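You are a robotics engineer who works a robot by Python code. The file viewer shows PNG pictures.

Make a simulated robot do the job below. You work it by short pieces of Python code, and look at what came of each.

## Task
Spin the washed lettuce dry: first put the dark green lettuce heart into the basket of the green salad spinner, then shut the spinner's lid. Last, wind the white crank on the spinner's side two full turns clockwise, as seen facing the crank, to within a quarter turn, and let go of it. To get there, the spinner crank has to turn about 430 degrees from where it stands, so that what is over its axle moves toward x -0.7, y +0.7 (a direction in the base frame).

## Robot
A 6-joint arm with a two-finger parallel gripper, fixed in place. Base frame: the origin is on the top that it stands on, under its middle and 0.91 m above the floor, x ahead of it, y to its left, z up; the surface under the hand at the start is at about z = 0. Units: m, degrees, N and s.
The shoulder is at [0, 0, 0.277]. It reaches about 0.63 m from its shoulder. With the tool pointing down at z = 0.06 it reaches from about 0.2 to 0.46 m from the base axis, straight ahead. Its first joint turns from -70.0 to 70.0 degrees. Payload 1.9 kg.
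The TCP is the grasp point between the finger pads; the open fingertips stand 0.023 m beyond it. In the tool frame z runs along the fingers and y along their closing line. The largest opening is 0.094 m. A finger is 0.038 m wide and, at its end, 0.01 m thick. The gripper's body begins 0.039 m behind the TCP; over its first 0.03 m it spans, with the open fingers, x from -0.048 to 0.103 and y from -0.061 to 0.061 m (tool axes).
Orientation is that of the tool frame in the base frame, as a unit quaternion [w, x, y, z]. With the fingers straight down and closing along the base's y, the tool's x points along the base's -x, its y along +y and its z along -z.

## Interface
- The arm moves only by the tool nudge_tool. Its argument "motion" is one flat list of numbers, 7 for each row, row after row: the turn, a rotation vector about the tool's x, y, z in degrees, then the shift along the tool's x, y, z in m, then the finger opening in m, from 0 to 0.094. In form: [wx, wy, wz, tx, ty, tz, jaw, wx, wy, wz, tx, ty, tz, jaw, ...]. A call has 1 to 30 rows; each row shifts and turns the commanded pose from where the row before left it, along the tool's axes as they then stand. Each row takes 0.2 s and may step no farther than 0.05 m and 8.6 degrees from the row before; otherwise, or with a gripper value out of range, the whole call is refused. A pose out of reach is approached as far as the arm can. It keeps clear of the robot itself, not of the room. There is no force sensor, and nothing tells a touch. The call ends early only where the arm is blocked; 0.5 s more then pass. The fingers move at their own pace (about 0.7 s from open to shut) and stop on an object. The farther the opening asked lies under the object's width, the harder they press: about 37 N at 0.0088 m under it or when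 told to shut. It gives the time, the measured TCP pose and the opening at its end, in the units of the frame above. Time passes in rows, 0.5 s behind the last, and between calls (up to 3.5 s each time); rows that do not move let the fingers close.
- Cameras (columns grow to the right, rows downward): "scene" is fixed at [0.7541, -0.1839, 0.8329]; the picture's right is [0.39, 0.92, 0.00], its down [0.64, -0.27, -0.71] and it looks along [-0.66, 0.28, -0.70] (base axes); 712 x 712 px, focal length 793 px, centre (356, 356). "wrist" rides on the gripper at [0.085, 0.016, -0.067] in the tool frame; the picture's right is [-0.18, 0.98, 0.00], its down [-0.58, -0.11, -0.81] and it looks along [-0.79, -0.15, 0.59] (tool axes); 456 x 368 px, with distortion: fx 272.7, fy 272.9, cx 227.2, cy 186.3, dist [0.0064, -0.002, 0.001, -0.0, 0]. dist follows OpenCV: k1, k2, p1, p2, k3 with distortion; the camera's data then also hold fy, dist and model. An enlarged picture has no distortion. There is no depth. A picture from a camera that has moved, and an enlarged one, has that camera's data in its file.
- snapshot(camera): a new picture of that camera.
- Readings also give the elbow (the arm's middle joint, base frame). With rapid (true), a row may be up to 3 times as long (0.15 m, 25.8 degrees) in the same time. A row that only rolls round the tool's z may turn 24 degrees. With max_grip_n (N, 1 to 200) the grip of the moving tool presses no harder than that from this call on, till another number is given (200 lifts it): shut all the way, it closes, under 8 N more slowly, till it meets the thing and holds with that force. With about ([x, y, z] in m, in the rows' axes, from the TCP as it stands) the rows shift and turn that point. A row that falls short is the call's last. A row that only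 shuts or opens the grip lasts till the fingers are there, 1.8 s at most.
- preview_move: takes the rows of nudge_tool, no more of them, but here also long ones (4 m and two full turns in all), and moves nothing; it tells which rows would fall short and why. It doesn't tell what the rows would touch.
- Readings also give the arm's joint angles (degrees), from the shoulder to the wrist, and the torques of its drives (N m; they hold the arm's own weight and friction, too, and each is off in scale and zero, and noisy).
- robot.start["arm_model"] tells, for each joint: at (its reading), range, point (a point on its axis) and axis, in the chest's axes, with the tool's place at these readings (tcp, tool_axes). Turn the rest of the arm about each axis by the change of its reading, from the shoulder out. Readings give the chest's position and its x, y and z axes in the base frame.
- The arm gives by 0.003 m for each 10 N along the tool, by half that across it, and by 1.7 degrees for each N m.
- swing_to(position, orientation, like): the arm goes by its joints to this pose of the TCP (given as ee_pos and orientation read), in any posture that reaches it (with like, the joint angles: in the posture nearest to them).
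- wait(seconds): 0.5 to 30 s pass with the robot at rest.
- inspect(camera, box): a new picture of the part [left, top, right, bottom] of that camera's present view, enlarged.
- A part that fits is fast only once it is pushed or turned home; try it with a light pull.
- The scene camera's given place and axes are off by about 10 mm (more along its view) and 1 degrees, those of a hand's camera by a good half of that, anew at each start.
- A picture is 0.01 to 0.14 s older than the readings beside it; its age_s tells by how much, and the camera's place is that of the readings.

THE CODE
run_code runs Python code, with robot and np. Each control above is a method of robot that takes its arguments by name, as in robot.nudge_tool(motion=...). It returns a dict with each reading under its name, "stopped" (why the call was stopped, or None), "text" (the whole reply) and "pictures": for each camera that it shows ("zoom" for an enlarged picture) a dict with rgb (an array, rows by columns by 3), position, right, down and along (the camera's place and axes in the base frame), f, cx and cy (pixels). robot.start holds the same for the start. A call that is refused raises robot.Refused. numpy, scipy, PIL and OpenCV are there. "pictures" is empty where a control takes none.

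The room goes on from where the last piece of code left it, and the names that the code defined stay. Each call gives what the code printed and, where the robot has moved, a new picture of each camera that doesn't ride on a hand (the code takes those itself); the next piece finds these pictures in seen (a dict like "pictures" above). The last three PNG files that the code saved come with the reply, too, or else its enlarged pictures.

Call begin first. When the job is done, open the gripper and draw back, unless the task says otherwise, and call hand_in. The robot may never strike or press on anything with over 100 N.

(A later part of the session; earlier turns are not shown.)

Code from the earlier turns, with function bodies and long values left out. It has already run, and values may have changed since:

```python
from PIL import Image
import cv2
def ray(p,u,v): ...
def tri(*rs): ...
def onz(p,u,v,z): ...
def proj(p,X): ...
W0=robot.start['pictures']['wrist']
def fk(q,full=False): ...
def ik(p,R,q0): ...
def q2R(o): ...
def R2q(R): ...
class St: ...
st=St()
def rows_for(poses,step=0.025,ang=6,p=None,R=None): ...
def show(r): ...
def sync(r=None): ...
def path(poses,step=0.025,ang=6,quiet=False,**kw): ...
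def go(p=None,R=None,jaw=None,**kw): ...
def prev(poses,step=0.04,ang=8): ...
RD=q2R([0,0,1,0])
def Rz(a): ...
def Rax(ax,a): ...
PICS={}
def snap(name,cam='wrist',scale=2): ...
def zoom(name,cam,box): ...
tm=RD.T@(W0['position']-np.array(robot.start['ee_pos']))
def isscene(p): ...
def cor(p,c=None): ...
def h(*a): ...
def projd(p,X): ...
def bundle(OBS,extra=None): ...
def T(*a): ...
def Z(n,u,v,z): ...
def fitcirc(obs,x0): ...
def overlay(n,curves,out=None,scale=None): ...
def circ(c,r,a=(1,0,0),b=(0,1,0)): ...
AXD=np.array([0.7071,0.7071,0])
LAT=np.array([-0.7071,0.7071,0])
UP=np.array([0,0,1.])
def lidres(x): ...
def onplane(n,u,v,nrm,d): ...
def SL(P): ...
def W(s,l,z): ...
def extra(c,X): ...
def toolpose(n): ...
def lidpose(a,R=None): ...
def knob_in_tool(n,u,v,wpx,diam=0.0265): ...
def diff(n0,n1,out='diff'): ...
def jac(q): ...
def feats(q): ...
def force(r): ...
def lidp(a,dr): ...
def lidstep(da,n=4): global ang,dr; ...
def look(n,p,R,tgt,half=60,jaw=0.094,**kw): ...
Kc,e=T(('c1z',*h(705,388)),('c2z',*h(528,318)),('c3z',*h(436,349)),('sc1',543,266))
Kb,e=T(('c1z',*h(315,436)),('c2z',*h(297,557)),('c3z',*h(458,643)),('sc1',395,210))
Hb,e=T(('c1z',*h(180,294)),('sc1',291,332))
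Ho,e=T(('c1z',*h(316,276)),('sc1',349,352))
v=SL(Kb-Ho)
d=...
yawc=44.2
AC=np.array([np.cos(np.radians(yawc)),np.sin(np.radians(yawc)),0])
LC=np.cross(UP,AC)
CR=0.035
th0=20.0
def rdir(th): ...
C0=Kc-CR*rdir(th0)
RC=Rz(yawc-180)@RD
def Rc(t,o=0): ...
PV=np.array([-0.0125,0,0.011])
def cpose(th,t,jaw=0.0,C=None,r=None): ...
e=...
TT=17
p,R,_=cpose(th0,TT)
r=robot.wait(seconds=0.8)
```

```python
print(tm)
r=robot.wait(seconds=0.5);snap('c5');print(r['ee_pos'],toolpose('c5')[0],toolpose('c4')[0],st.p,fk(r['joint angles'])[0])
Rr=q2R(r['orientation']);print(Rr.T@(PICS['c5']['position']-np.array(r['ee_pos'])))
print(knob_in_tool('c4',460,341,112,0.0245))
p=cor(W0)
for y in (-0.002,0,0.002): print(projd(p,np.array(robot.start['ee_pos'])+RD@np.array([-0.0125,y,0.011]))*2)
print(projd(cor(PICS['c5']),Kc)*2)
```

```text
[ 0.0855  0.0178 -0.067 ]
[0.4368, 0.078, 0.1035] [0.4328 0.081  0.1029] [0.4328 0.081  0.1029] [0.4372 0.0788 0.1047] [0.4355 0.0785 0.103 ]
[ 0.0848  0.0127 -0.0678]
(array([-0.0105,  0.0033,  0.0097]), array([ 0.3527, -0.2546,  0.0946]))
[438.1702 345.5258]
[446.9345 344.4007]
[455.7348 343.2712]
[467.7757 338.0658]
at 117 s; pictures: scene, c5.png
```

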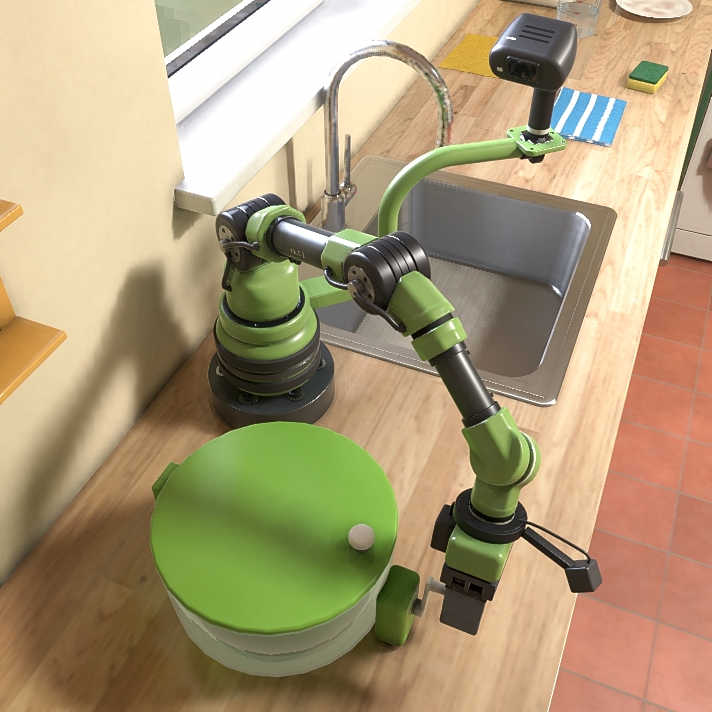

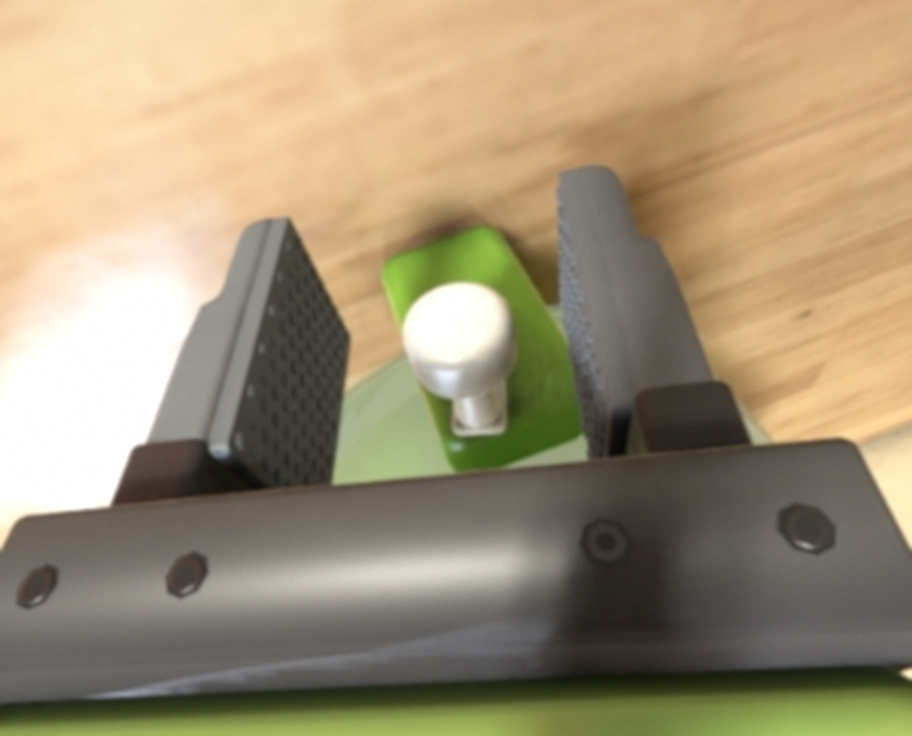

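```python
go(jaw=0.0,max_grip_n=6);r=robot.wait(seconds=0.8);show(r)
r0=robot.wait(seconds=0.5)
FB=force(r0);print('F',FB)
KB=[170,120,290,216]
zoom('k0','wrist',KB)
th=th0
def crank(dth,n=None):
    global th
    n=n or int(np.ceil(abs(dth)/4))
    r=path([cpose(th+dth*(k+1)/n,TT) for k in range(n)],quiet=True);th+=dth
    if r['stopped']: return None
    r=robot.wait(seconds=0.5);F=force(r);t=np.radians(th)
    Fr=F[1]*np.sin(t)+F[2]*np.cos(t);Ft=F[1]*np.cos(t)-F[2]*np.sin(t)
    print('th',round(th),'Fs %.1f Fr %.1f Ft %.1f'%(F[0],Fr,Ft),'grip',r['grip_width'],'err',np.round(SL(np.array(r['ee_pos'])-st.p)*1e3,1))
    return F[0],Fr,Ft
crank(15);zoom('k1','wrist',KB)
crank(15);zoom('k2','wrist',KB)
def strip(ns,out='strip'):
    Image.fromarray(np.hstack([PICS[n]['rgb'] for n in ns])).save(out+'.png')
strip(['k0','k1','k2']);zoom('sc5','scene',[365,500,535,670]);diff('sc4','sc5')
```

```text
t 119.5 p [0.4365, 0.0782, 0.1038] grip 0.0233 q [-15.9, 64.0, 0.0, 63.8, -35.4, 53.5, 151.4] tau [-0.4, -8.81, 0.32, -2.82, -0.15, -0.04, 0.0] stop None err mm [-0.7 -0.6 -0.9] deg 0.27
t 120.2 p [0.4365, 0.0782, 0.1038] grip 0.0233 q [-15.9, 64.0, 0.0, 63.8, -35.4, 53.5, 151.5] tau [-0.31, -9.04, 0.27, -2.82, -0.18, -0.08, 0.0] stop None err mm [-0.7 -0.6 -0.9] deg 0.27
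F [-0.4356  1.078  -0.1174]
k0 (373, 456, 3)
th 35 Fs -1.7 Fr 1.1 Ft -3.8 grip 0.0234 err [-1.2 -0.1 -1.7]
k1 (373, 456, 3)
th 50 Fs -1.1 Fr 0.4 Ft -3.2 grip 0.0234 err [-0.7 -0.9 -0.4]
k2 (373, 456, 3)
sc5 (712, 712, 3)
at 125 s; pictures: scene, strip.png, sc5.png, diff.png
```

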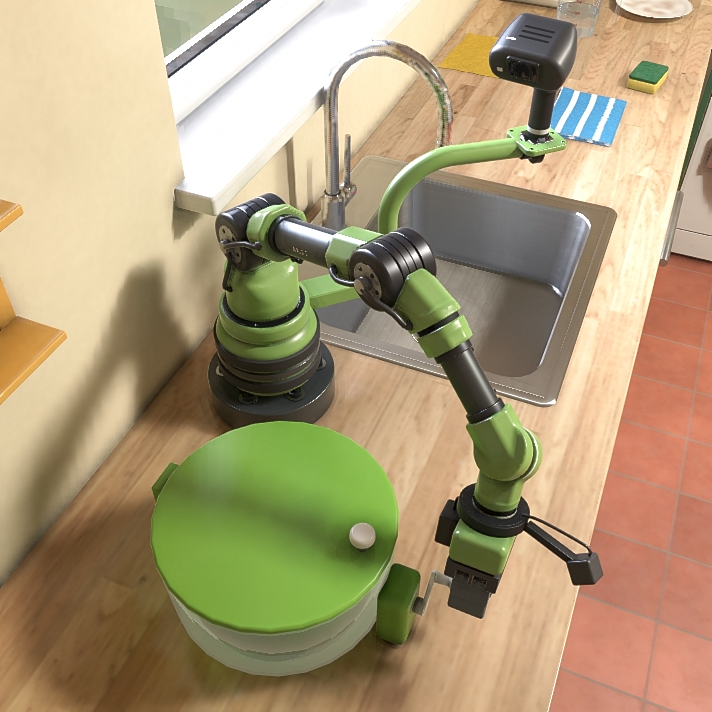

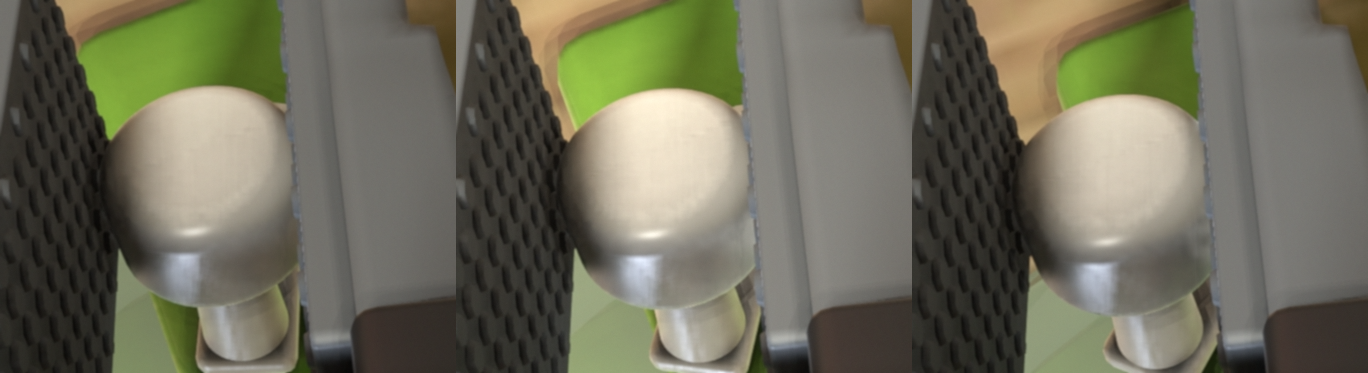

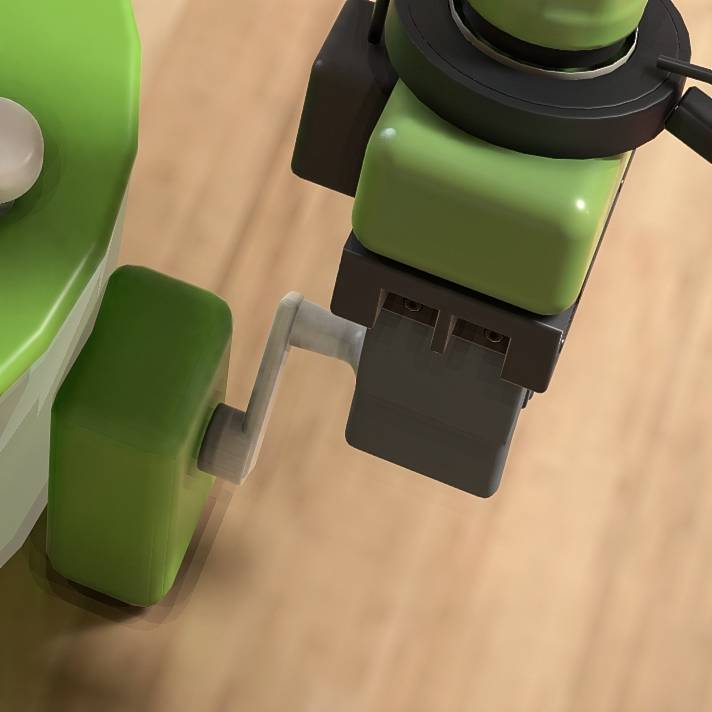

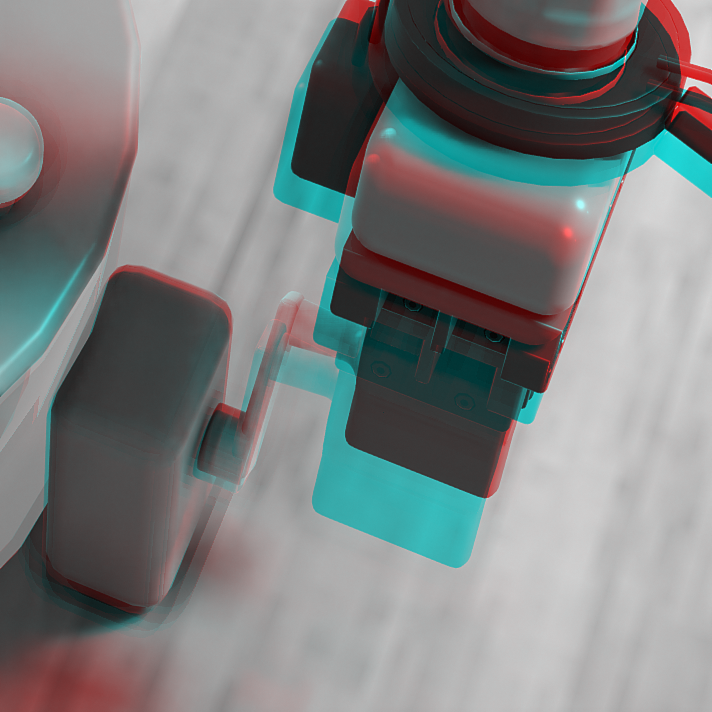

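```python
def chroma(rgb):
    f=cv2.GaussianBlur(rgb.astype(np.float32),(0,0),1.0)+8;return (f[...,1]/f.sum(2)).astype(np.float32)
def match(n0,n1,box,m=40):
    a=chroma(PICS[n0]['rgb']);b=chroma(PICS[n1]['rgb']);x0,y0,x1,y1=box
    X0,Y0=max(0,x0-m),max(0,y0-m)
    res=cv2.matchTemplate(b[Y0:y1+m,X0:x1+m],a[y0:y1,x0:x1],cv2.TM_CCOEFF_NORMED);_,mx,_,(u,v)=cv2.minMaxLoc(res)
    du=dv=0
    if 0<u<res.shape[1]-1: du=0.5*(res[v,u-1]-res[v,u+1])/(res[v,u-1]-2*res[v,u]+res[v,u+1])
    if 0<v<res.shape[0]-1: dv=0.5*(res[v-1,u]-res[v+1,u])/(res[v-1,u]-2*res[v,u]+res[v+1,u])
    return np.array([X0+u+du-x0,Y0+v+dv-y0]),mx
def shift(n0,n1,box,z,m=40):
    d,mx=match(n0,n1,box,m);c=np.array([box[0]+box[2],box[1]+box[3]])/2
    P=Z(n0,*c,z);return P,Z(n1,*(c+d),z)-P,mx
for box,z in [((30,520,200,630),0.01),((90,250,240,340),0.1)]:
    P,d,mx=shift('sc4','sc5',box,z);print(SL(P),SL(d)*1e3,mx)
go(jaw=0.0,max_grip_n=2);r=robot.wait(seconds=1.0);show(r);print(force(r))
TB=[130,380,490,700]
zoom('t0','scene',TB)
```

```text
[ 0.2956 -0.2863  0.01  ] [0.3013 2.1695 0.    ] 0.9902010560035706
[ 0.2934 -0.2548  0.1   ] [0.1521 2.1446 0.    ] 0.9975806474685669
t 125.2 p [0.4266, 0.0887, 0.0935] grip 0.0239 q [-17.6, 64.0, 0.0, 67.2, -36.1, 50.2, 156.3] tau [-0.83, -7.65, 0.24, -1.52, 0.16, 0.26, 0.07] stop None err mm [-0.2 -0.7 -0.8] deg 0.39
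t 126.2 p [0.4267, 0.0894, 0.0939] grip 0.0238 q [-17.6, 64.0, 0.0, 67.2, -36.1, 50.2, 156.3] tau [-0.47, -7.73, 0.23, -1.73, 0.17, 0.33, 0.06] stop None err mm [-0.1 -0.  -0.4] deg 0.29
[ 1.5128 -1.2124  1.6015]
t0 (712, 712, 3)
at 126 s; pictures: scene, t0.png
```

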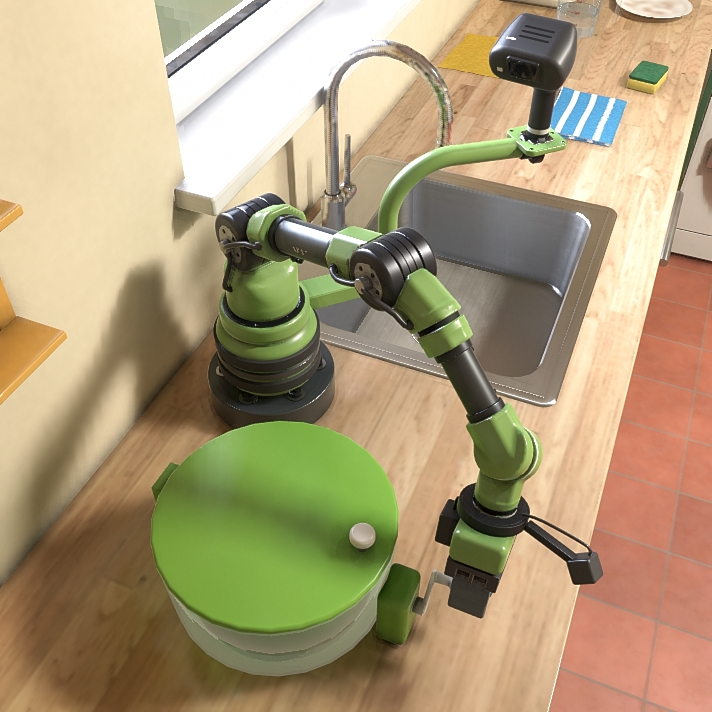

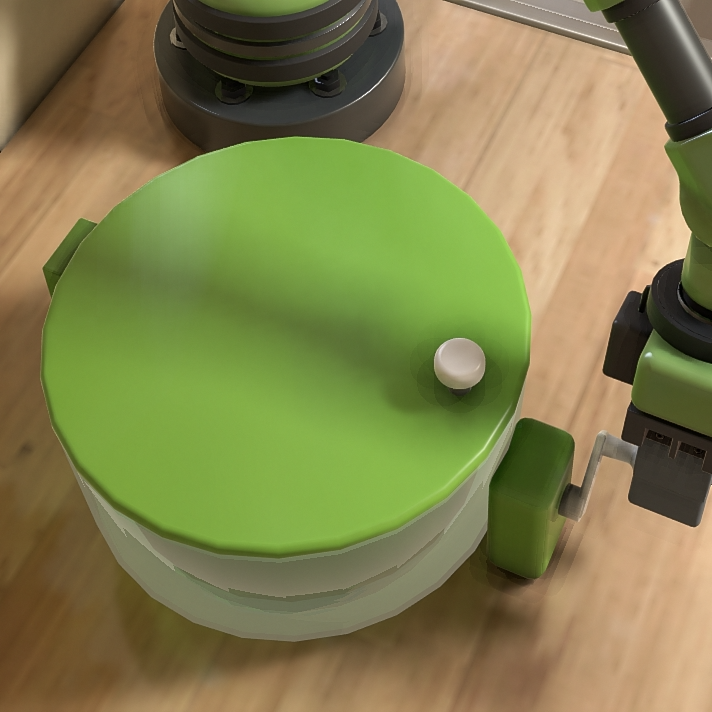

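```python
Cref=C0+0.0025*LAT;yawref=yawc+0.5
def zq(name,cam,box):
    PICS[name]=robot.inspect(camera=cam,box=[int(b) for b in box])['pictures']['zoom'];return PICS[name]
def track():
    zq('t1','scene',TB);A=[];B=[];ms=[]
    for box,z in [((30,205,110,305),0.122),((425,328,495,398),0.155),((480,540,560,595),0.008)]:
        P,d,mx=shift('t0','t1',box,z,m=45);ms.append(round(mx,2))
        if mx>0.85: A.append(P[:2]);B.append((P+d)[:2])
    A=np.array(A);B=np.array(B);a=A-A.mean(0);b=B-B.mean(0)
    ang=np.arctan2((a[:,0]*b[:,1]-a[:,1]*b[:,0]).sum(),(a*b).sum());Rr=Rz(np.degrees(ang))
    C=Cref.copy();C[:2]=B.mean(0)+Rr[:2,:2]@(Cref[:2]-A.mean(0))
    return C,np.degrees(ang),ms
def knobtop(n):
    # row of the head's top outline in the KB zoom (white against green or wood)
    f=cv2.GaussianBlur(PICS[n]['rgb'].astype(np.float32),(0,0),1.2);sat=(f.max(2)-f.min(2))/f.max(2)
    col=sat[:,195:225].mean(1);g=col[2:]-col[:-2];return int(np.argmin(g[5:260]))+6
print([knobtop(n) for n in ['k0','k1','k2']])
pw=cor(PICS['k0']);pt,Rt=toolpose('k0')
PXW=(projd(pw,pt+Rt@(PV+[0,0,-0.005]))-projd(pw,pt+Rt@PV))[1]/0.005;print(PXW)
V0=knobtop('k0')
def state(n):
    C,ya,ms=track();zq(n,'wrist',KB);w=(knobtop(n)-V0)/PXW
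    K=st.p+st.R@(PV+[0,0,-w]);v=K-C
    a=np.degrees(np.arctan2(v@LC,v[2]));a+=360*round((th-a)/360)
    print('   hub',np.round(SL(C-C0)*1e3,1),'yaw %.1f'%ya,ms,'walk mm %.1f'%(w*1e3),'crank %.0f'%a,'r %.1f'%(np.hypot(v@LC,v[2])*1e3))
    return C,ya,w,a
state('k3')
crank(15);state('k4')
crank(15);state('k5')
strip(['k3','k4','k5'])
```

```text
[85, 87, 93]
6672.394027904619
   hub [-0.   2.5  0. ] yaw 0.0 [1.0, 1.0, 1.0] walk mm 1.0 crank 46 r 34.0
th 65 Fs -0.3 Fr 0.7 Ft 0.0 grip 0.0238 err [-1.5 -0.  -0.3]
   hub [-0.1  2.6  0. ] yaw 0.0 [1.0, 1.0, 0.99] walk mm 1.8 crank 61 r 34.0
th 80 Fs 1.6 Fr 0.2 Ft -1.6 grip 0.0235 err [-0.3  0.8 -0. ]
   hub [-0.   2.7  0. ] yaw 0.0 [1.0, 0.99, 0.98] walk mm 2.5 crank 75 r 33.7
at 130 s; pictures: scene, strip.png
```

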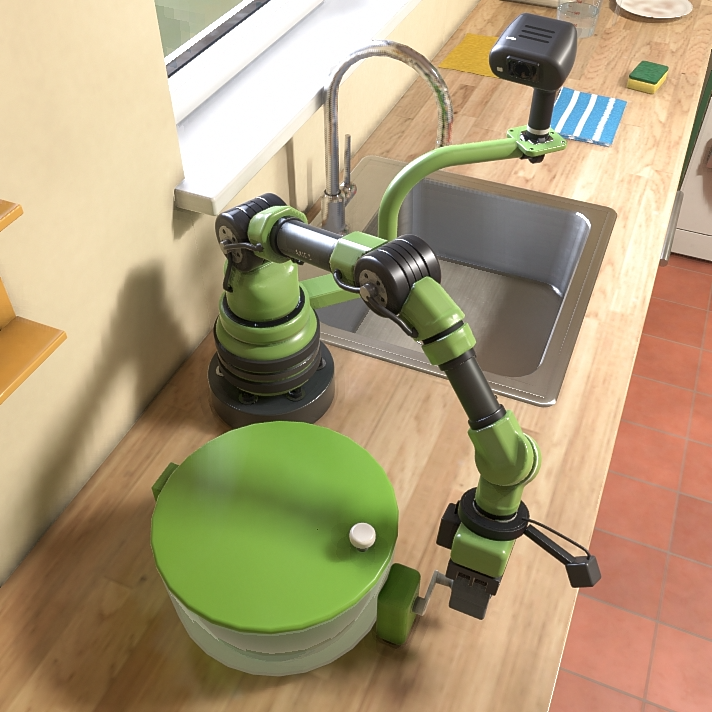

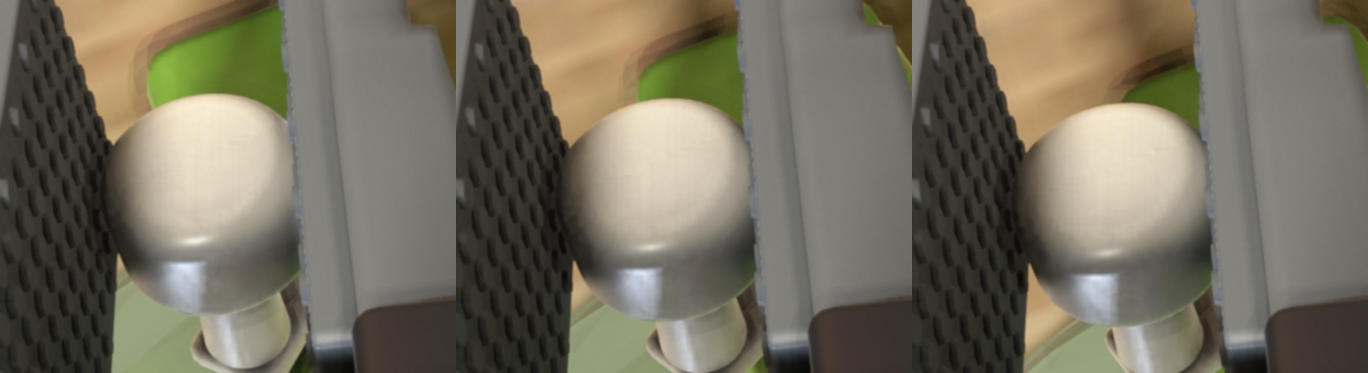

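```python
RKN=0.012
def gpose(a,w,C,jaw=0.0,ya=0.0):
    R=Rc(TT);return (C+CR*rdir(a)-R@(PV+[0,0,-w]),R,jaw)
def clear(p,R,jaw=0.03):
    return min((p+R@np.array([x,y,0.023]))[2] for x in(-.019,.019) for y in(-jaw/2-.01,jaw/2+.01))
def roll(a,da):
    ph=(a+da/2-TT)%360
    if 55<ph<165: return RKN*np.radians(da)
    if 235<ph<345: return -RKN*np.radians(da)
    return 0.0
def regrip(a,w,C):
    go(jaw=0.031,quiet=True);robot.wait(seconds=0.5)
    path([gpose(a,w,C,0.031)],step=0.004,quiet=True)
    go(jaw=0.0,max_grip_n=2,quiet=True);r=robot.wait(seconds=1.0);print('   regrip',r['grip_width'])
cnt=[10];names=[]
def st_():
    cnt[0]+=1;n='k%d'%cnt[0];names.append(n);return state(n)
def wind(target,da0=15,maxsteps=4):
    global th
    C,ya,w,a=st_()
    for i in range(maxsteps):
        da=min(da0,target-a)
        if da<3: break
        dw=roll(a,da);p,R,_=gpose(a+da,w+dw,C)
        if not(-0.0035<w+dw<0.0135) or clear(p,R)<0.0045:
            ph=(a-TT)%360
            wn=0.011 if 215<ph<320 else (0.005 if ph>=320 else -0.002)
            regrip(a,wn,C);C,ya,w,a=st_();p,R,_=gpose(a+da,w+dw,C)
            if clear(p,R)<0.003: print('low');break
        n=max(2,int(np.ceil(da/4)))
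        r=path([gpose(a+da*(k+1)/n,w+dw*(k+1)/n,C) for k in range(n)],quiet=True);th=a+da
        if r['stopped']: break
        r=robot.wait(seconds=0.5);F=force(r);print('aim',round(th),'F',np.round(F,1),'grip',r['grip_width'])
        Cp=C;C,ya,w,a=st_()
        if np.linalg.norm(C-Cp)>0.003 or abs(a-th)>12 or r['grip_width']<0.02: print('check!');break
    zoom('scx','scene',[365,500,535,670])
    overlay('scx',[[C-AC*0.031,C-AC*0.031+CR*rdir(a),C+CR*rdir(a)]],'scx')
    strip(names[-3:])
    return C,ya,w,a
res=wind(450)
```

```text
hub [-0.   2.6  0. ] yaw 0.0 [1.0, 0.99, 0.98] walk mm 2.5 crank 75 r 33.7
aim 90 F [-0.3  0.   1.1] grip 0.0234
   hub [0.3 4.3 0. ] yaw 0.4 [0.99, 0.99, 0.98] walk mm 2.1 crank 96 r 32.5
aim 111 F [-0.7  0.   2.4] grip 0.0234
   hub [0.5 7.1 0. ] yaw 0.9 [0.99, 1.0, 0.98] walk mm 3.4 crank 116 r 32.6
aim 131 F [ 1.4 -1.2  4. ] grip 0.0238
   hub [0.5 8.3 0. ] yaw 1.2 [0.99, 1.0, 0.98] walk mm 6.0 crank 134 r 34.4
   regrip 0.0233
   hub [0.6 8.9 0. ] yaw 1.3 [0.99, 0.99, 0.98] walk mm -0.6 crank 132 r 34.0
aim 147 F [-1.  -0.3  4.4] grip 0.0238
   hub [0.6 8.5 0. ] yaw 1.2 [0.99, 1.0, 0.98] walk mm 1.8 crank 148 r 35.7
scx (712, 712, 3)
at 141 s; pictures: scene, scx.png, strip.png
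```

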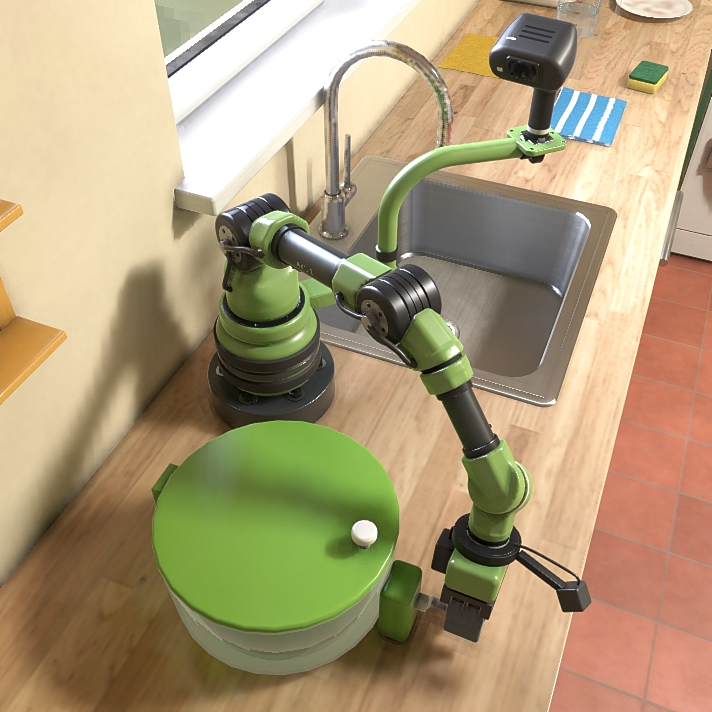

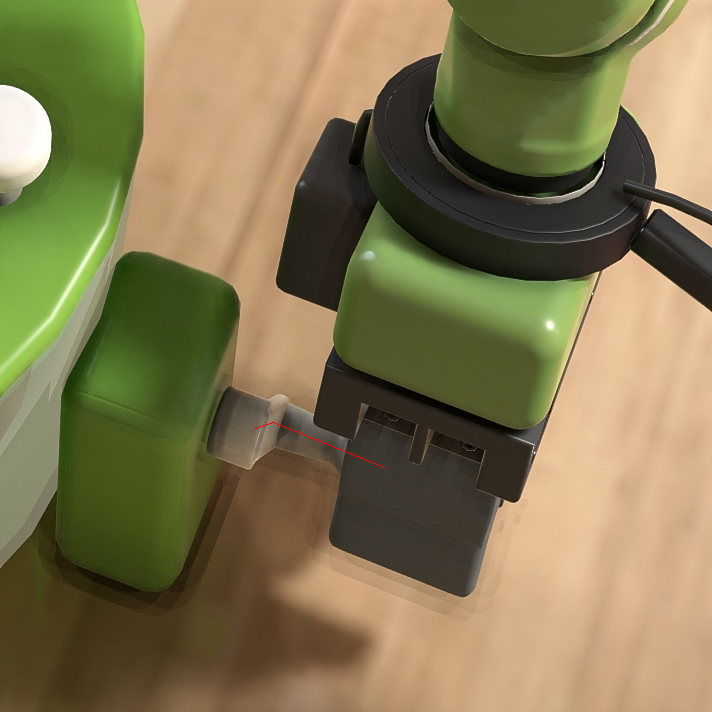

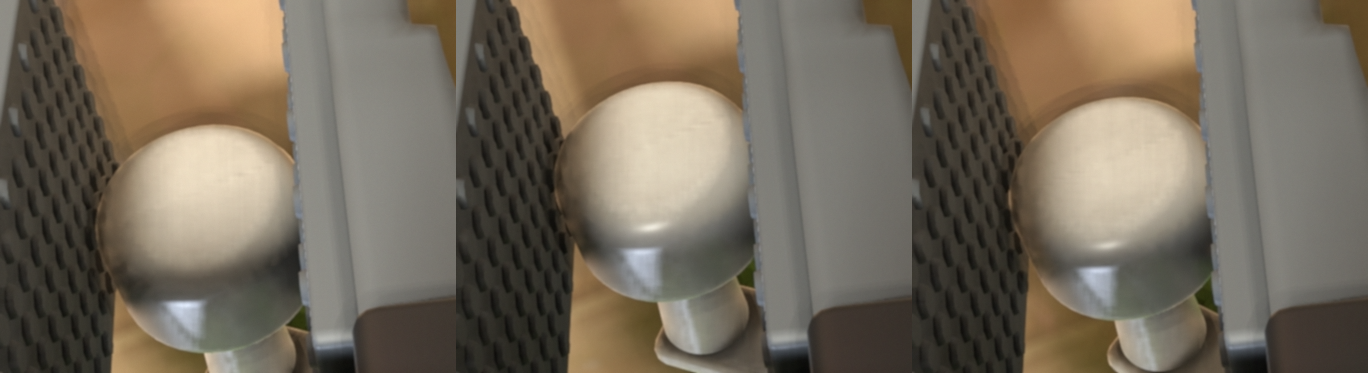

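```python
Cref=Cref-0.0022*LAT
def rmeas(C,w):
    v=st.p+st.R@(PV+[0,0,-w])-C;return float(np.clip(np.hypot(v@LC,v[2]),0.032,0.038))
def gpose(a,w,C,jaw=0.0,r=None):
    R=Rc(TT);return (C+(r or CR)*rdir(a)-R@(PV+[0,0,-w]),R,jaw)
def regrip(dw):
    go(jaw=0.031,quiet=True);robot.wait(seconds=0.5)
    go(st.p+st.R[:,2]*dw,step=0.004,quiet=True)
    go(jaw=0.0,max_grip_n=2,quiet=True);r=robot.wait(seconds=1.0);print('   regrip',r['grip_width'])
def wind(target,da0=15,maxsteps=4):
    global th
    C,ya,w,a=st_()
    for i in range(maxsteps):
        da=min(da0,target-a)
        if da<3: break
        dw=0.75*roll(a,da);rr=rmeas(C,w);p,R,_=gpose(a+da,w+dw,C,r=rr)
        if not(-0.004<w+dw<0.0135) or clear(p,R)<0.0045:
            ph=(a-TT)%360
            wn=0.010 if 215<ph<320 else (0.005 if ph>=320 else -0.002)
            regrip(wn-w);C,ya,w,a=st_();rr=rmeas(C,w);p,R,_=gpose(a+da,w+dw,C,r=rr)
            if clear(p,R)<0.003: print('low');break
        n=max(2,int(np.ceil(da/4)));r1=0.8*rr+0.2*CR
        r=path([gpose(a+da*(k+1)/n,w+dw*(k+1)/n,C,r=rr+(r1-rr)*(k+1)/n) for k in range(n)],quiet=True);th=a+da
        if r['stopped']: break
        r=robot.wait(seconds=0.5);F=force(r);print('aim',round(th),'F',np.round(F,1),'grip',r['grip_width'],'clear %.1f'%(clear(st.p,st.R,0.024)*1e3))
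        Cp=C;C,ya,w,a=st_()
        if np.linalg.norm(C-Cp)>0.003 or abs(a-th)>12 or r['grip_width']<0.02: print('check!');break
    zoom('scx','scene',[365,500,535,670])
    overlay('scx',[[C-AC*0.031,C-AC*0.031+CR*rdir(a),C+CR*rdir(a)]],'scx')
    strip(names[-3:])
    return C,ya,w,a
res=wind(450)
```

```text
hub [0.6 6.3 0. ] yaw 1.2 [0.99, 1.0, 0.98] walk mm 1.8 crank 145 r 36.9
   regrip 0.0237
   hub [0.6 6.6 0. ] yaw 1.3 [0.99, 1.0, 0.98] walk mm 0.3 crank 142 r 35.4
aim 157 F [-1.6 -0.8  4.8] grip 0.0237 clear 8.4
   hub [0.6 6.3 0. ] yaw 1.2 [0.99, 1.0, 0.98] walk mm 2.8 crank 156 r 35.3
   regrip 0.0238
   hub [0.7 6.5 0. ] yaw 1.3 [0.99, 1.0, 0.98] walk mm -0.1 crank 155 r 33.8
aim 170 F [-0.3  1.1  0.1] grip 0.0237 clear 7.8
   hub [0.7 5.9 0. ] yaw 1.2 [0.99, 1.0, 0.98] walk mm 2.7 crank 168 r 33.7
   regrip 0.0234
   hub [0.7 5.9 0. ] yaw 1.2 [0.99, 1.0, 0.98] walk mm -1.8 crank 168 r 33.5
aim 183 F [1.8 3.1 0.6] grip 0.0239 clear 9.1
   hub [0.7 4.5 0. ] yaw 0.9 [0.99, 1.0, 0.97] walk mm 0.0 crank 181 r 34.3
aim 196 F [-0.4  1.9 -3.2] grip 0.0238 clear 10.3
   hub [0.4 0.7 0. ] yaw 0.3 [0.99, 1.0, 0.97] walk mm 0.7 crank 190 r 32.8
check!
scx (712, 712, 3)
at 161 s; pictures: scene, scx.png, strip.png
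```

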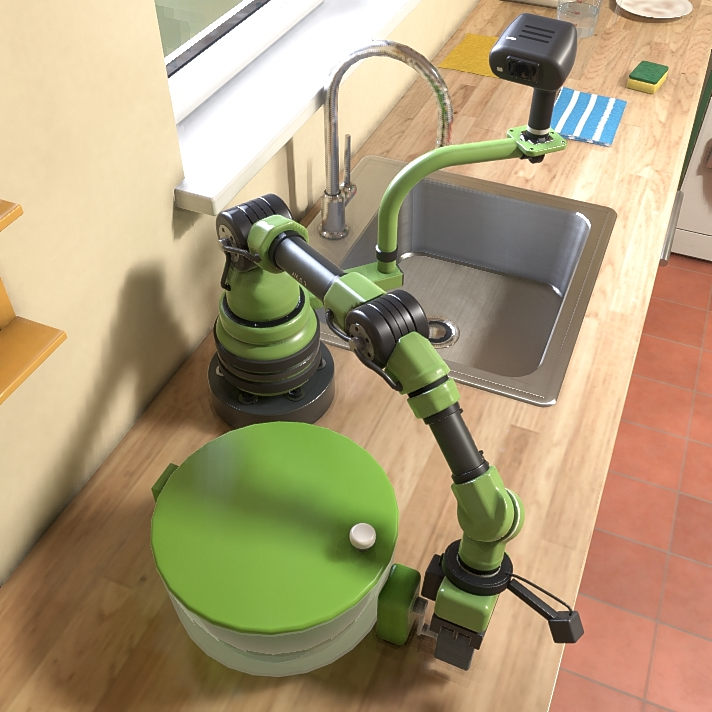

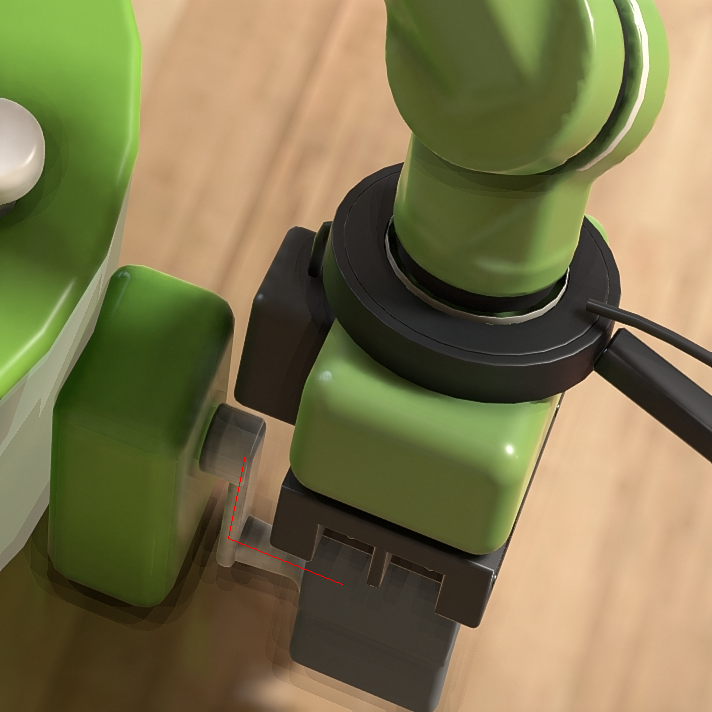

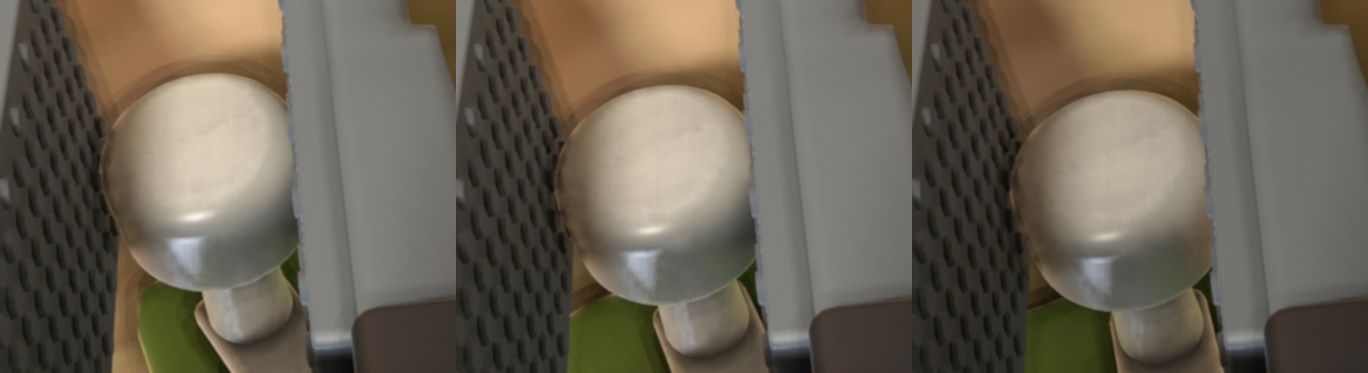

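```python
def loosen(sign):
    global PV
    go(jaw=0.030,quiet=True);r=robot.wait(seconds=0.8);g=r['grip_width'];off=(g-0.024)/2
    PV=np.array([PV[0],sign*off,PV[2]]);go(st.p-st.R[:,1]*sign*off,quiet=True);print('loose',g)
def push(target,da0=15,maxsteps=4):
    global th
    C,ya,w,a=st_()
    for i in range(maxsteps):
        da=min(da0,target-a)
        if da<3: break
        rr=rmeas(C,w);n=max(2,int(np.ceil(da/4)))
        r=path([gpose(a+da*(k+1)/n,w,C,jaw=0.030,r=rr) for k in range(n)],quiet=True);th=a+da
        if r['stopped']: break
        r=robot.wait(seconds=0.5);F=force(r);print('aim',round(th),'F',np.round(F,1),'grip',r['grip_width'],'clear %.1f'%(clear(st.p,st.R,0.03)*1e3))
        Cp=C;C,ya,w,a=st_()
        if np.linalg.norm(C-Cp)>0.003 or abs(a-th)>12 or not(-0.005<w<0.014): print('check!');break
    zoom('scx','scene',[365,500,535,670])
    overlay('scx',[[C-AC*0.031,C-AC*0.031+CR*rdir(a),C+CR*rdir(a)]],'scx')
    strip(names[-3:])
    return C,ya,w,a
loosen(-1)
res=push(250)
```

```text
loose 0.0298
   hub [0.4 0.7 0. ] yaw 0.3 [0.99, 1.0, 0.97] walk mm 0.6 crank 190 r 33.0
aim 205 F [-0.3  1.6 -0.9] grip 0.0299 clear 12.8
   hub [ 0.3 -1.2  0. ] yaw -0.1 [0.99, 1.0, 0.96] walk mm -1.2 crank 201 r 34.0
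aim 216 F [-0.1  2.1 -0.8] grip 0.0299 clear 17.1
   hub [ 0.1 -2.5  0. ] yaw -0.4 [0.99, 0.99, 0.96] walk mm -1.3 crank 214 r 33.4
aim 229 F [-0.8  2.1 -1.4] grip 0.0297 clear 23.0
   hub [ 0.1 -3.6  0. ] yaw -0.5 [1.0, 0.99, 0.97] walk mm -1.9 crank 228 r 33.2
aim 243 F [-0.4  2.   0.1] grip 0.0297 clear 30.1
   hub [ 0.2 -4.2  0. ] yaw -0.6 [1.0, 0.99, 0.99] walk mm -2.2 crank 242 r 32.8
scx (712, 712, 3)
at 171 s; pictures: scene, scx.png, strip.png
```

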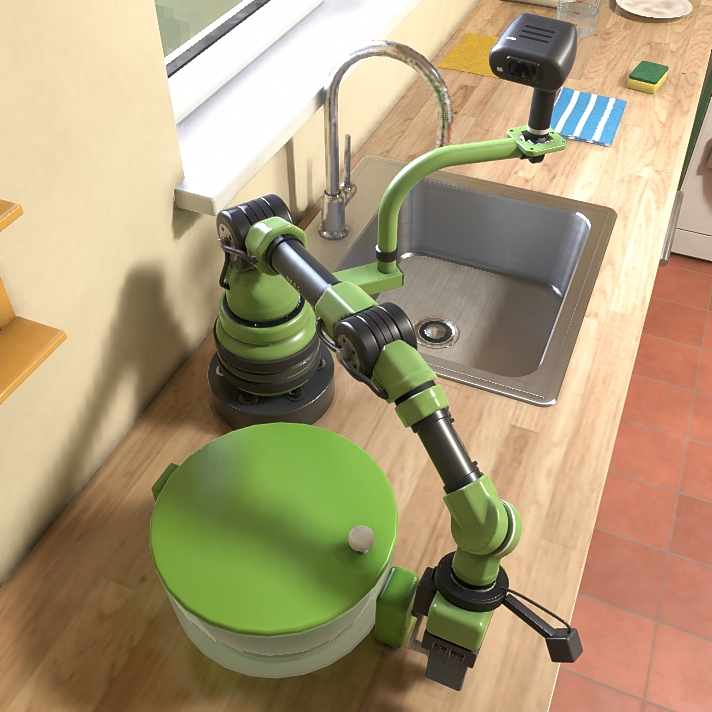

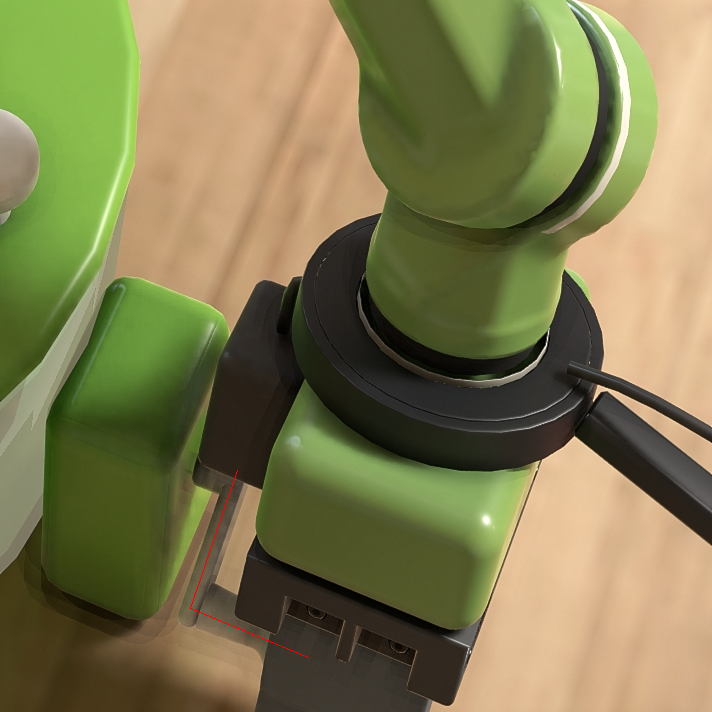

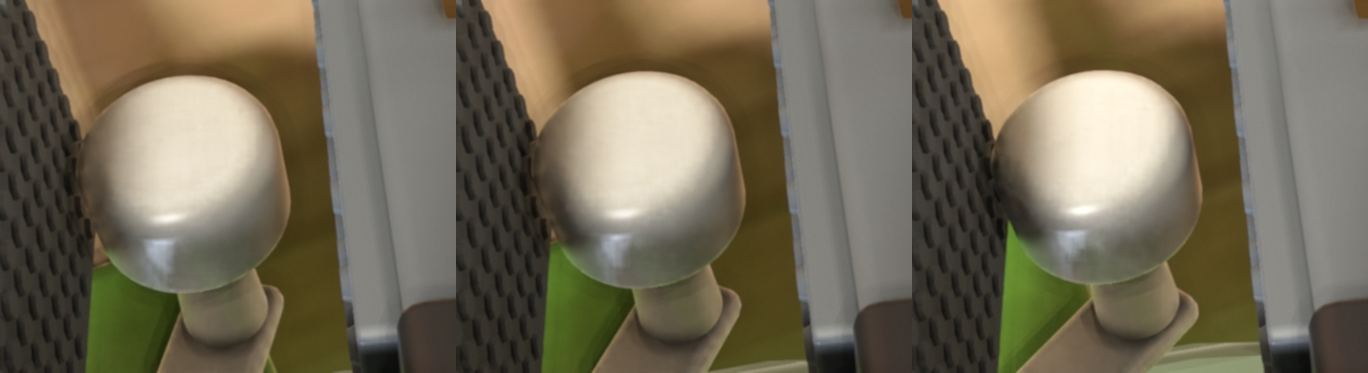

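```python
def pinch(dw):
    global PV
    go(st.p+st.R[:,1]*PV[1]+st.R[:,2]*dw,step=0.004,quiet=True);PV=np.array([PV[0],0,PV[2]])
    go(jaw=0.0,max_grip_n=2,quiet=True);r=robot.wait(seconds=1.0);print('   pinch',r['grip_width'])
pinch(0.009)
res=wind(450)
```

```text
pinch 0.0238
   hub [ 0.1 -3.7  0. ] yaw -0.5 [0.99, 1.0, 0.98] walk mm 5.1 crank 240 r 34.5
aim 255 F [-0.5  0.7 -2.9] grip 0.0234 clear 29.8
   hub [ 0.1 -4.6  0. ] yaw -0.7 [0.99, 0.99, 0.99] walk mm 3.1 crank 252 r 34.7
aim 267 F [-1.2  0.9 -2.6] grip 0.024 clear 41.0
   hub [ 0.2 -5.   0. ] yaw -0.7 [0.99, 0.99, 0.99] walk mm 0.7 crank 267 r 34.4
aim 282 F [ 3.4  1.1 -3.2] grip 0.0239 clear 52.2
   hub [-0.1 -4.2  0. ] yaw -0.6 [1.0, 0.99, 0.99] walk mm -1.8 crank 282 r 35.4
   regrip 0.0236
   hub [-0.1 -4.4  0. ] yaw -0.7 [1.0, 0.99, 0.99] walk mm 9.4 crank 281 r 35.2
aim 296 F [ 2.4  0.2 -2.1] grip 0.024 clear 51.9
   hub [-0.3 -4.7  0. ] yaw -0.7 [0.99, 0.99, 0.99] walk mm 6.9 crank 296 r 34.9
scx (712, 712, 3)
at 185 s; pictures: scene, scx.png, strip.png
```

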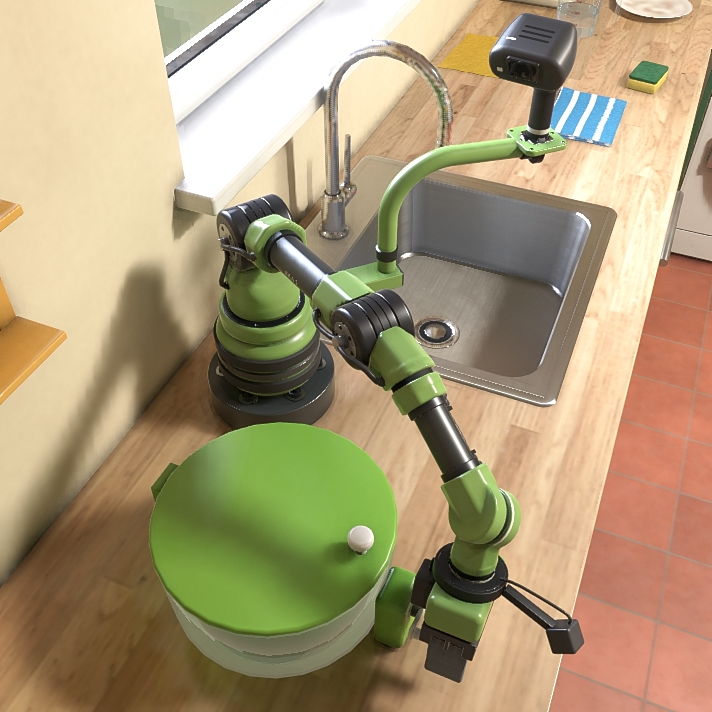

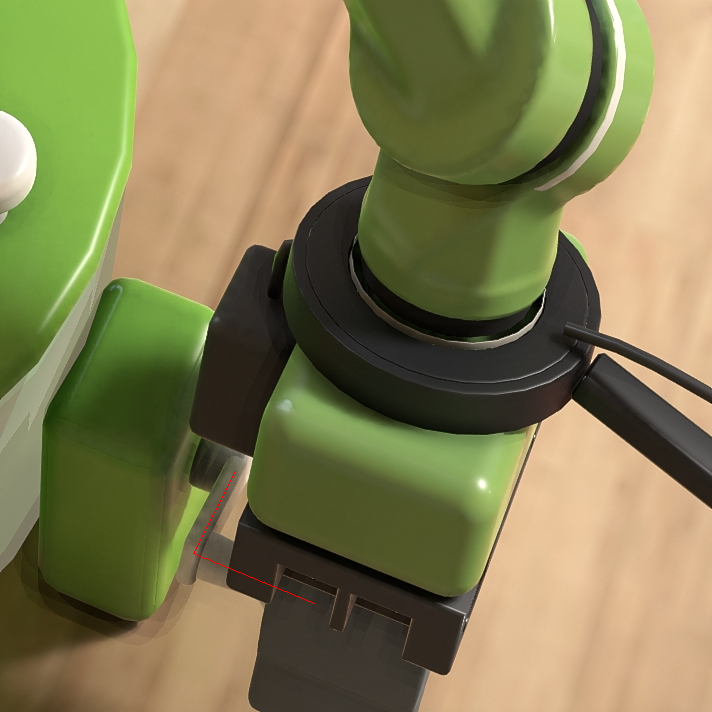

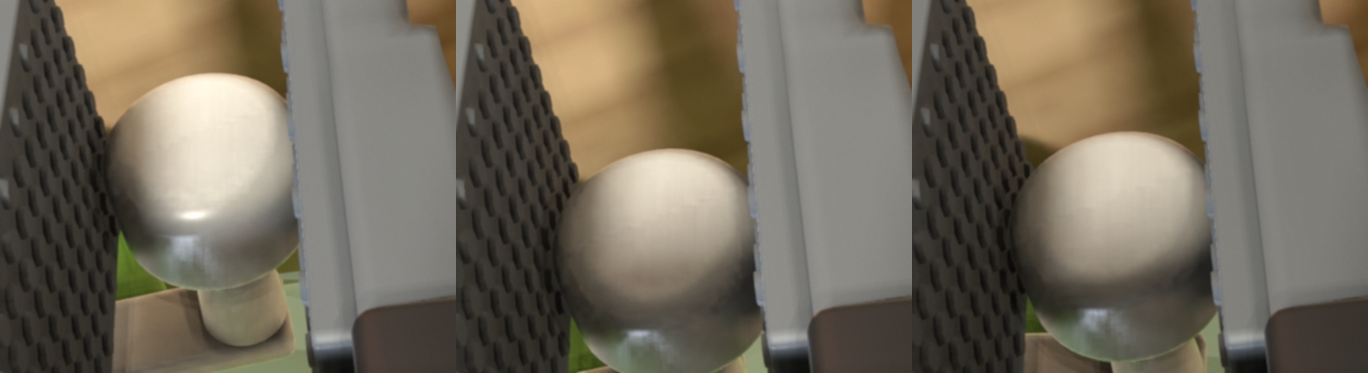

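```python
res=wind(450,maxsteps=5)
```

```text
hub [-0.3 -4.7  0. ] yaw -0.7 [0.99, 0.99, 0.99] walk mm 6.9 crank 296 r 34.9
aim 311 F [-2.4 -0.8 -1.3] grip 0.0236 clear 61.8
   hub [-0.3 -3.1  0. ] yaw -0.4 [0.99, 0.99, 0.99] walk mm 4.3 crank 309 r 36.0
aim 324 F [ 0.9  2.4 -4.4] grip 0.0239 clear 70.4
   hub [-0.2 -2.4  0. ] yaw -0.3 [0.99, 1.0, 0.99] walk mm 1.8 crank 323 r 36.1
aim 338 F [-2.4  0.1 -2.6] grip 0.0235 clear 77.1
   hub [-0.1 -2.2  0. ] yaw -0.3 [0.99, 0.99, 0.99] walk mm -0.9 crank 337 r 35.7
aim 352 F [ 1.1  0.1 -2.3] grip 0.024 clear 81.7
   hub [0.  1.1 0. ] yaw 0.3 [0.99, 0.99, 1.0] walk mm -2.7 crank 347 r 36.7
check!
scx (712, 712, 3)
at 192 s; pictures: scene, scx.png, strip.png
```

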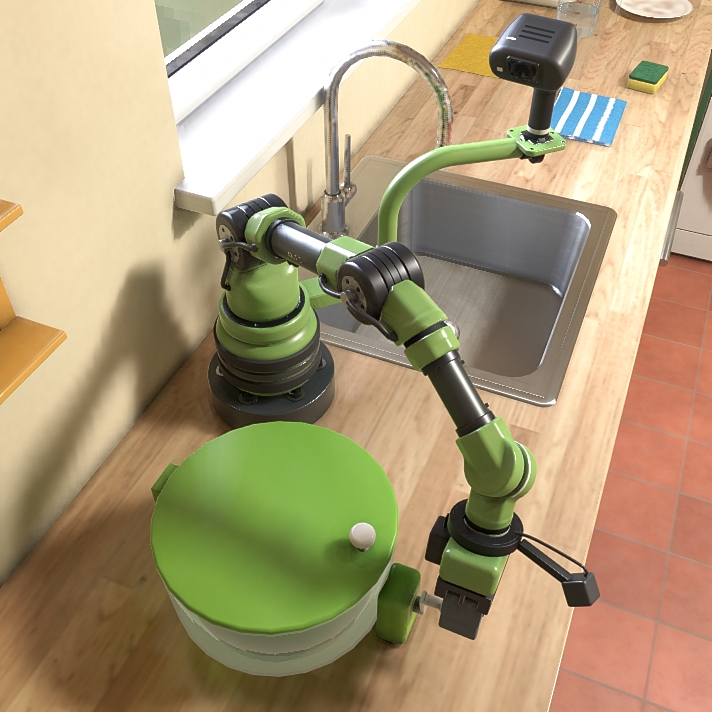

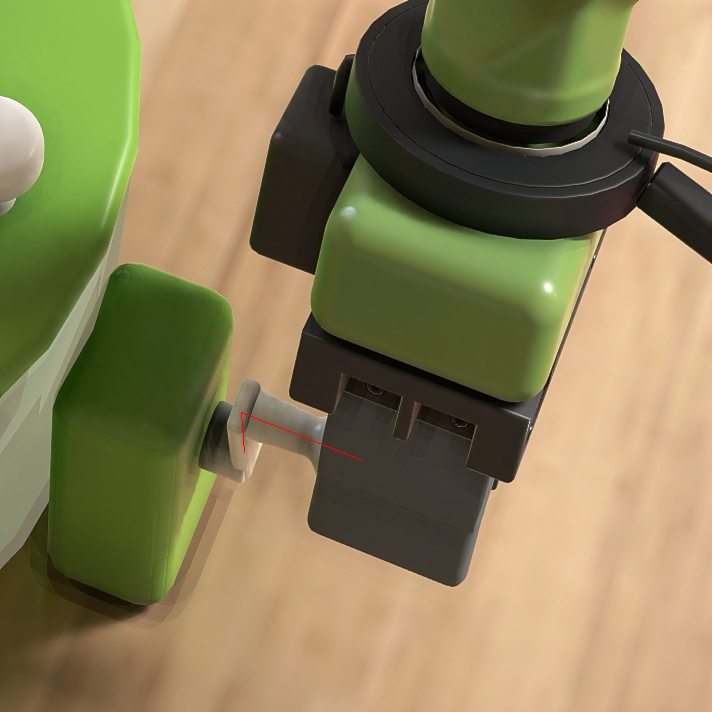

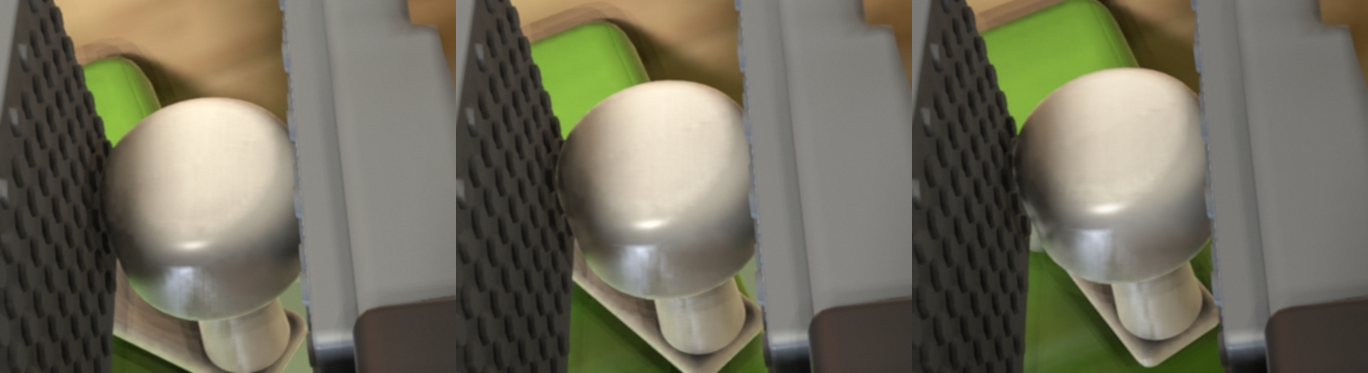

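```python
loosen(+1)
go(st.p+st.R[:,2]*0.010,step=0.004,quiet=True)
def push(target,da0=15,maxsteps=4,rollto=-1):
    global th
    C,ya,w,a=st_()
    for i in range(maxsteps):
        da=min(da0,target-a)
        if da<3: break
        dw=-0.9*RKN*np.radians(da) if a+da/2<rollto else 0
        rr=rmeas(C,w);n=max(2,int(np.ceil(da/4)))
        r=path([gpose(a+da*(k+1)/n,w+dw*(k+1)/n,C,jaw=0.030,r=rr) for k in range(n)],quiet=True);th=a+da
        if r['stopped']: break
        r=robot.wait(seconds=0.5);F=force(r);print('aim',round(th),'F',np.round(F,1),'grip',r['grip_width'])
        Cp=C;C,ya,w,a=st_()
        if np.linalg.norm(C-Cp)>0.003 or abs(a-th)>12 or not(-0.005<w<0.014): print('check!');break
    zoom('scx','scene',[365,500,535,670])
    overlay('scx',[[C-AC*0.031,C-AC*0.031+CR*rdir(a),C+CR*rdir(a)]],'scx')
    strip(names[-3:])
    return C,ya,w,a
res=push(430,maxsteps=5,rollto=388)
```

```text
loose 0.0298
   hub [0.  1.1 0. ] yaw 0.3 [0.99, 0.99, 1.0] walk mm 5.8 crank 346 r 35.4
aim 361 F [-0.2  0.1  1.4] grip 0.0301
   hub [-0.  1.  0.] yaw 0.3 [0.99, 0.99, 0.99] walk mm 3.4 crank 361 r 35.8
aim 376 F [-0.6 -0.   0.4] grip 0.03
   hub [-0.   0.9  0. ] yaw 0.3 [0.99, 0.99, 0.99] walk mm 1.0 crank 376 r 36.3
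aim 391 F [-0.2  1.1 -0.2] grip 0.0297
   hub [-0.   1.2  0. ] yaw 0.3 [1.0, 1.0, 0.99] walk mm -2.5 crank 391 r 35.4
aim 406 F [-0.3  0.5  0.3] grip 0.0294
   hub [0.  1.3 0. ] yaw 0.4 [1.0, 1.0, 1.0] walk mm -3.3 crank 407 r 34.7
aim 422 F [-0.4  0.8  0.6] grip 0.0297
   hub [-0.   1.3  0. ] yaw 0.4 [1.0, 1.0, 0.99] walk mm -2.1 crank 420 r 35.5
scx (712, 712, 3)
at 204 s; pictures: scene, scx.png, strip.png
```

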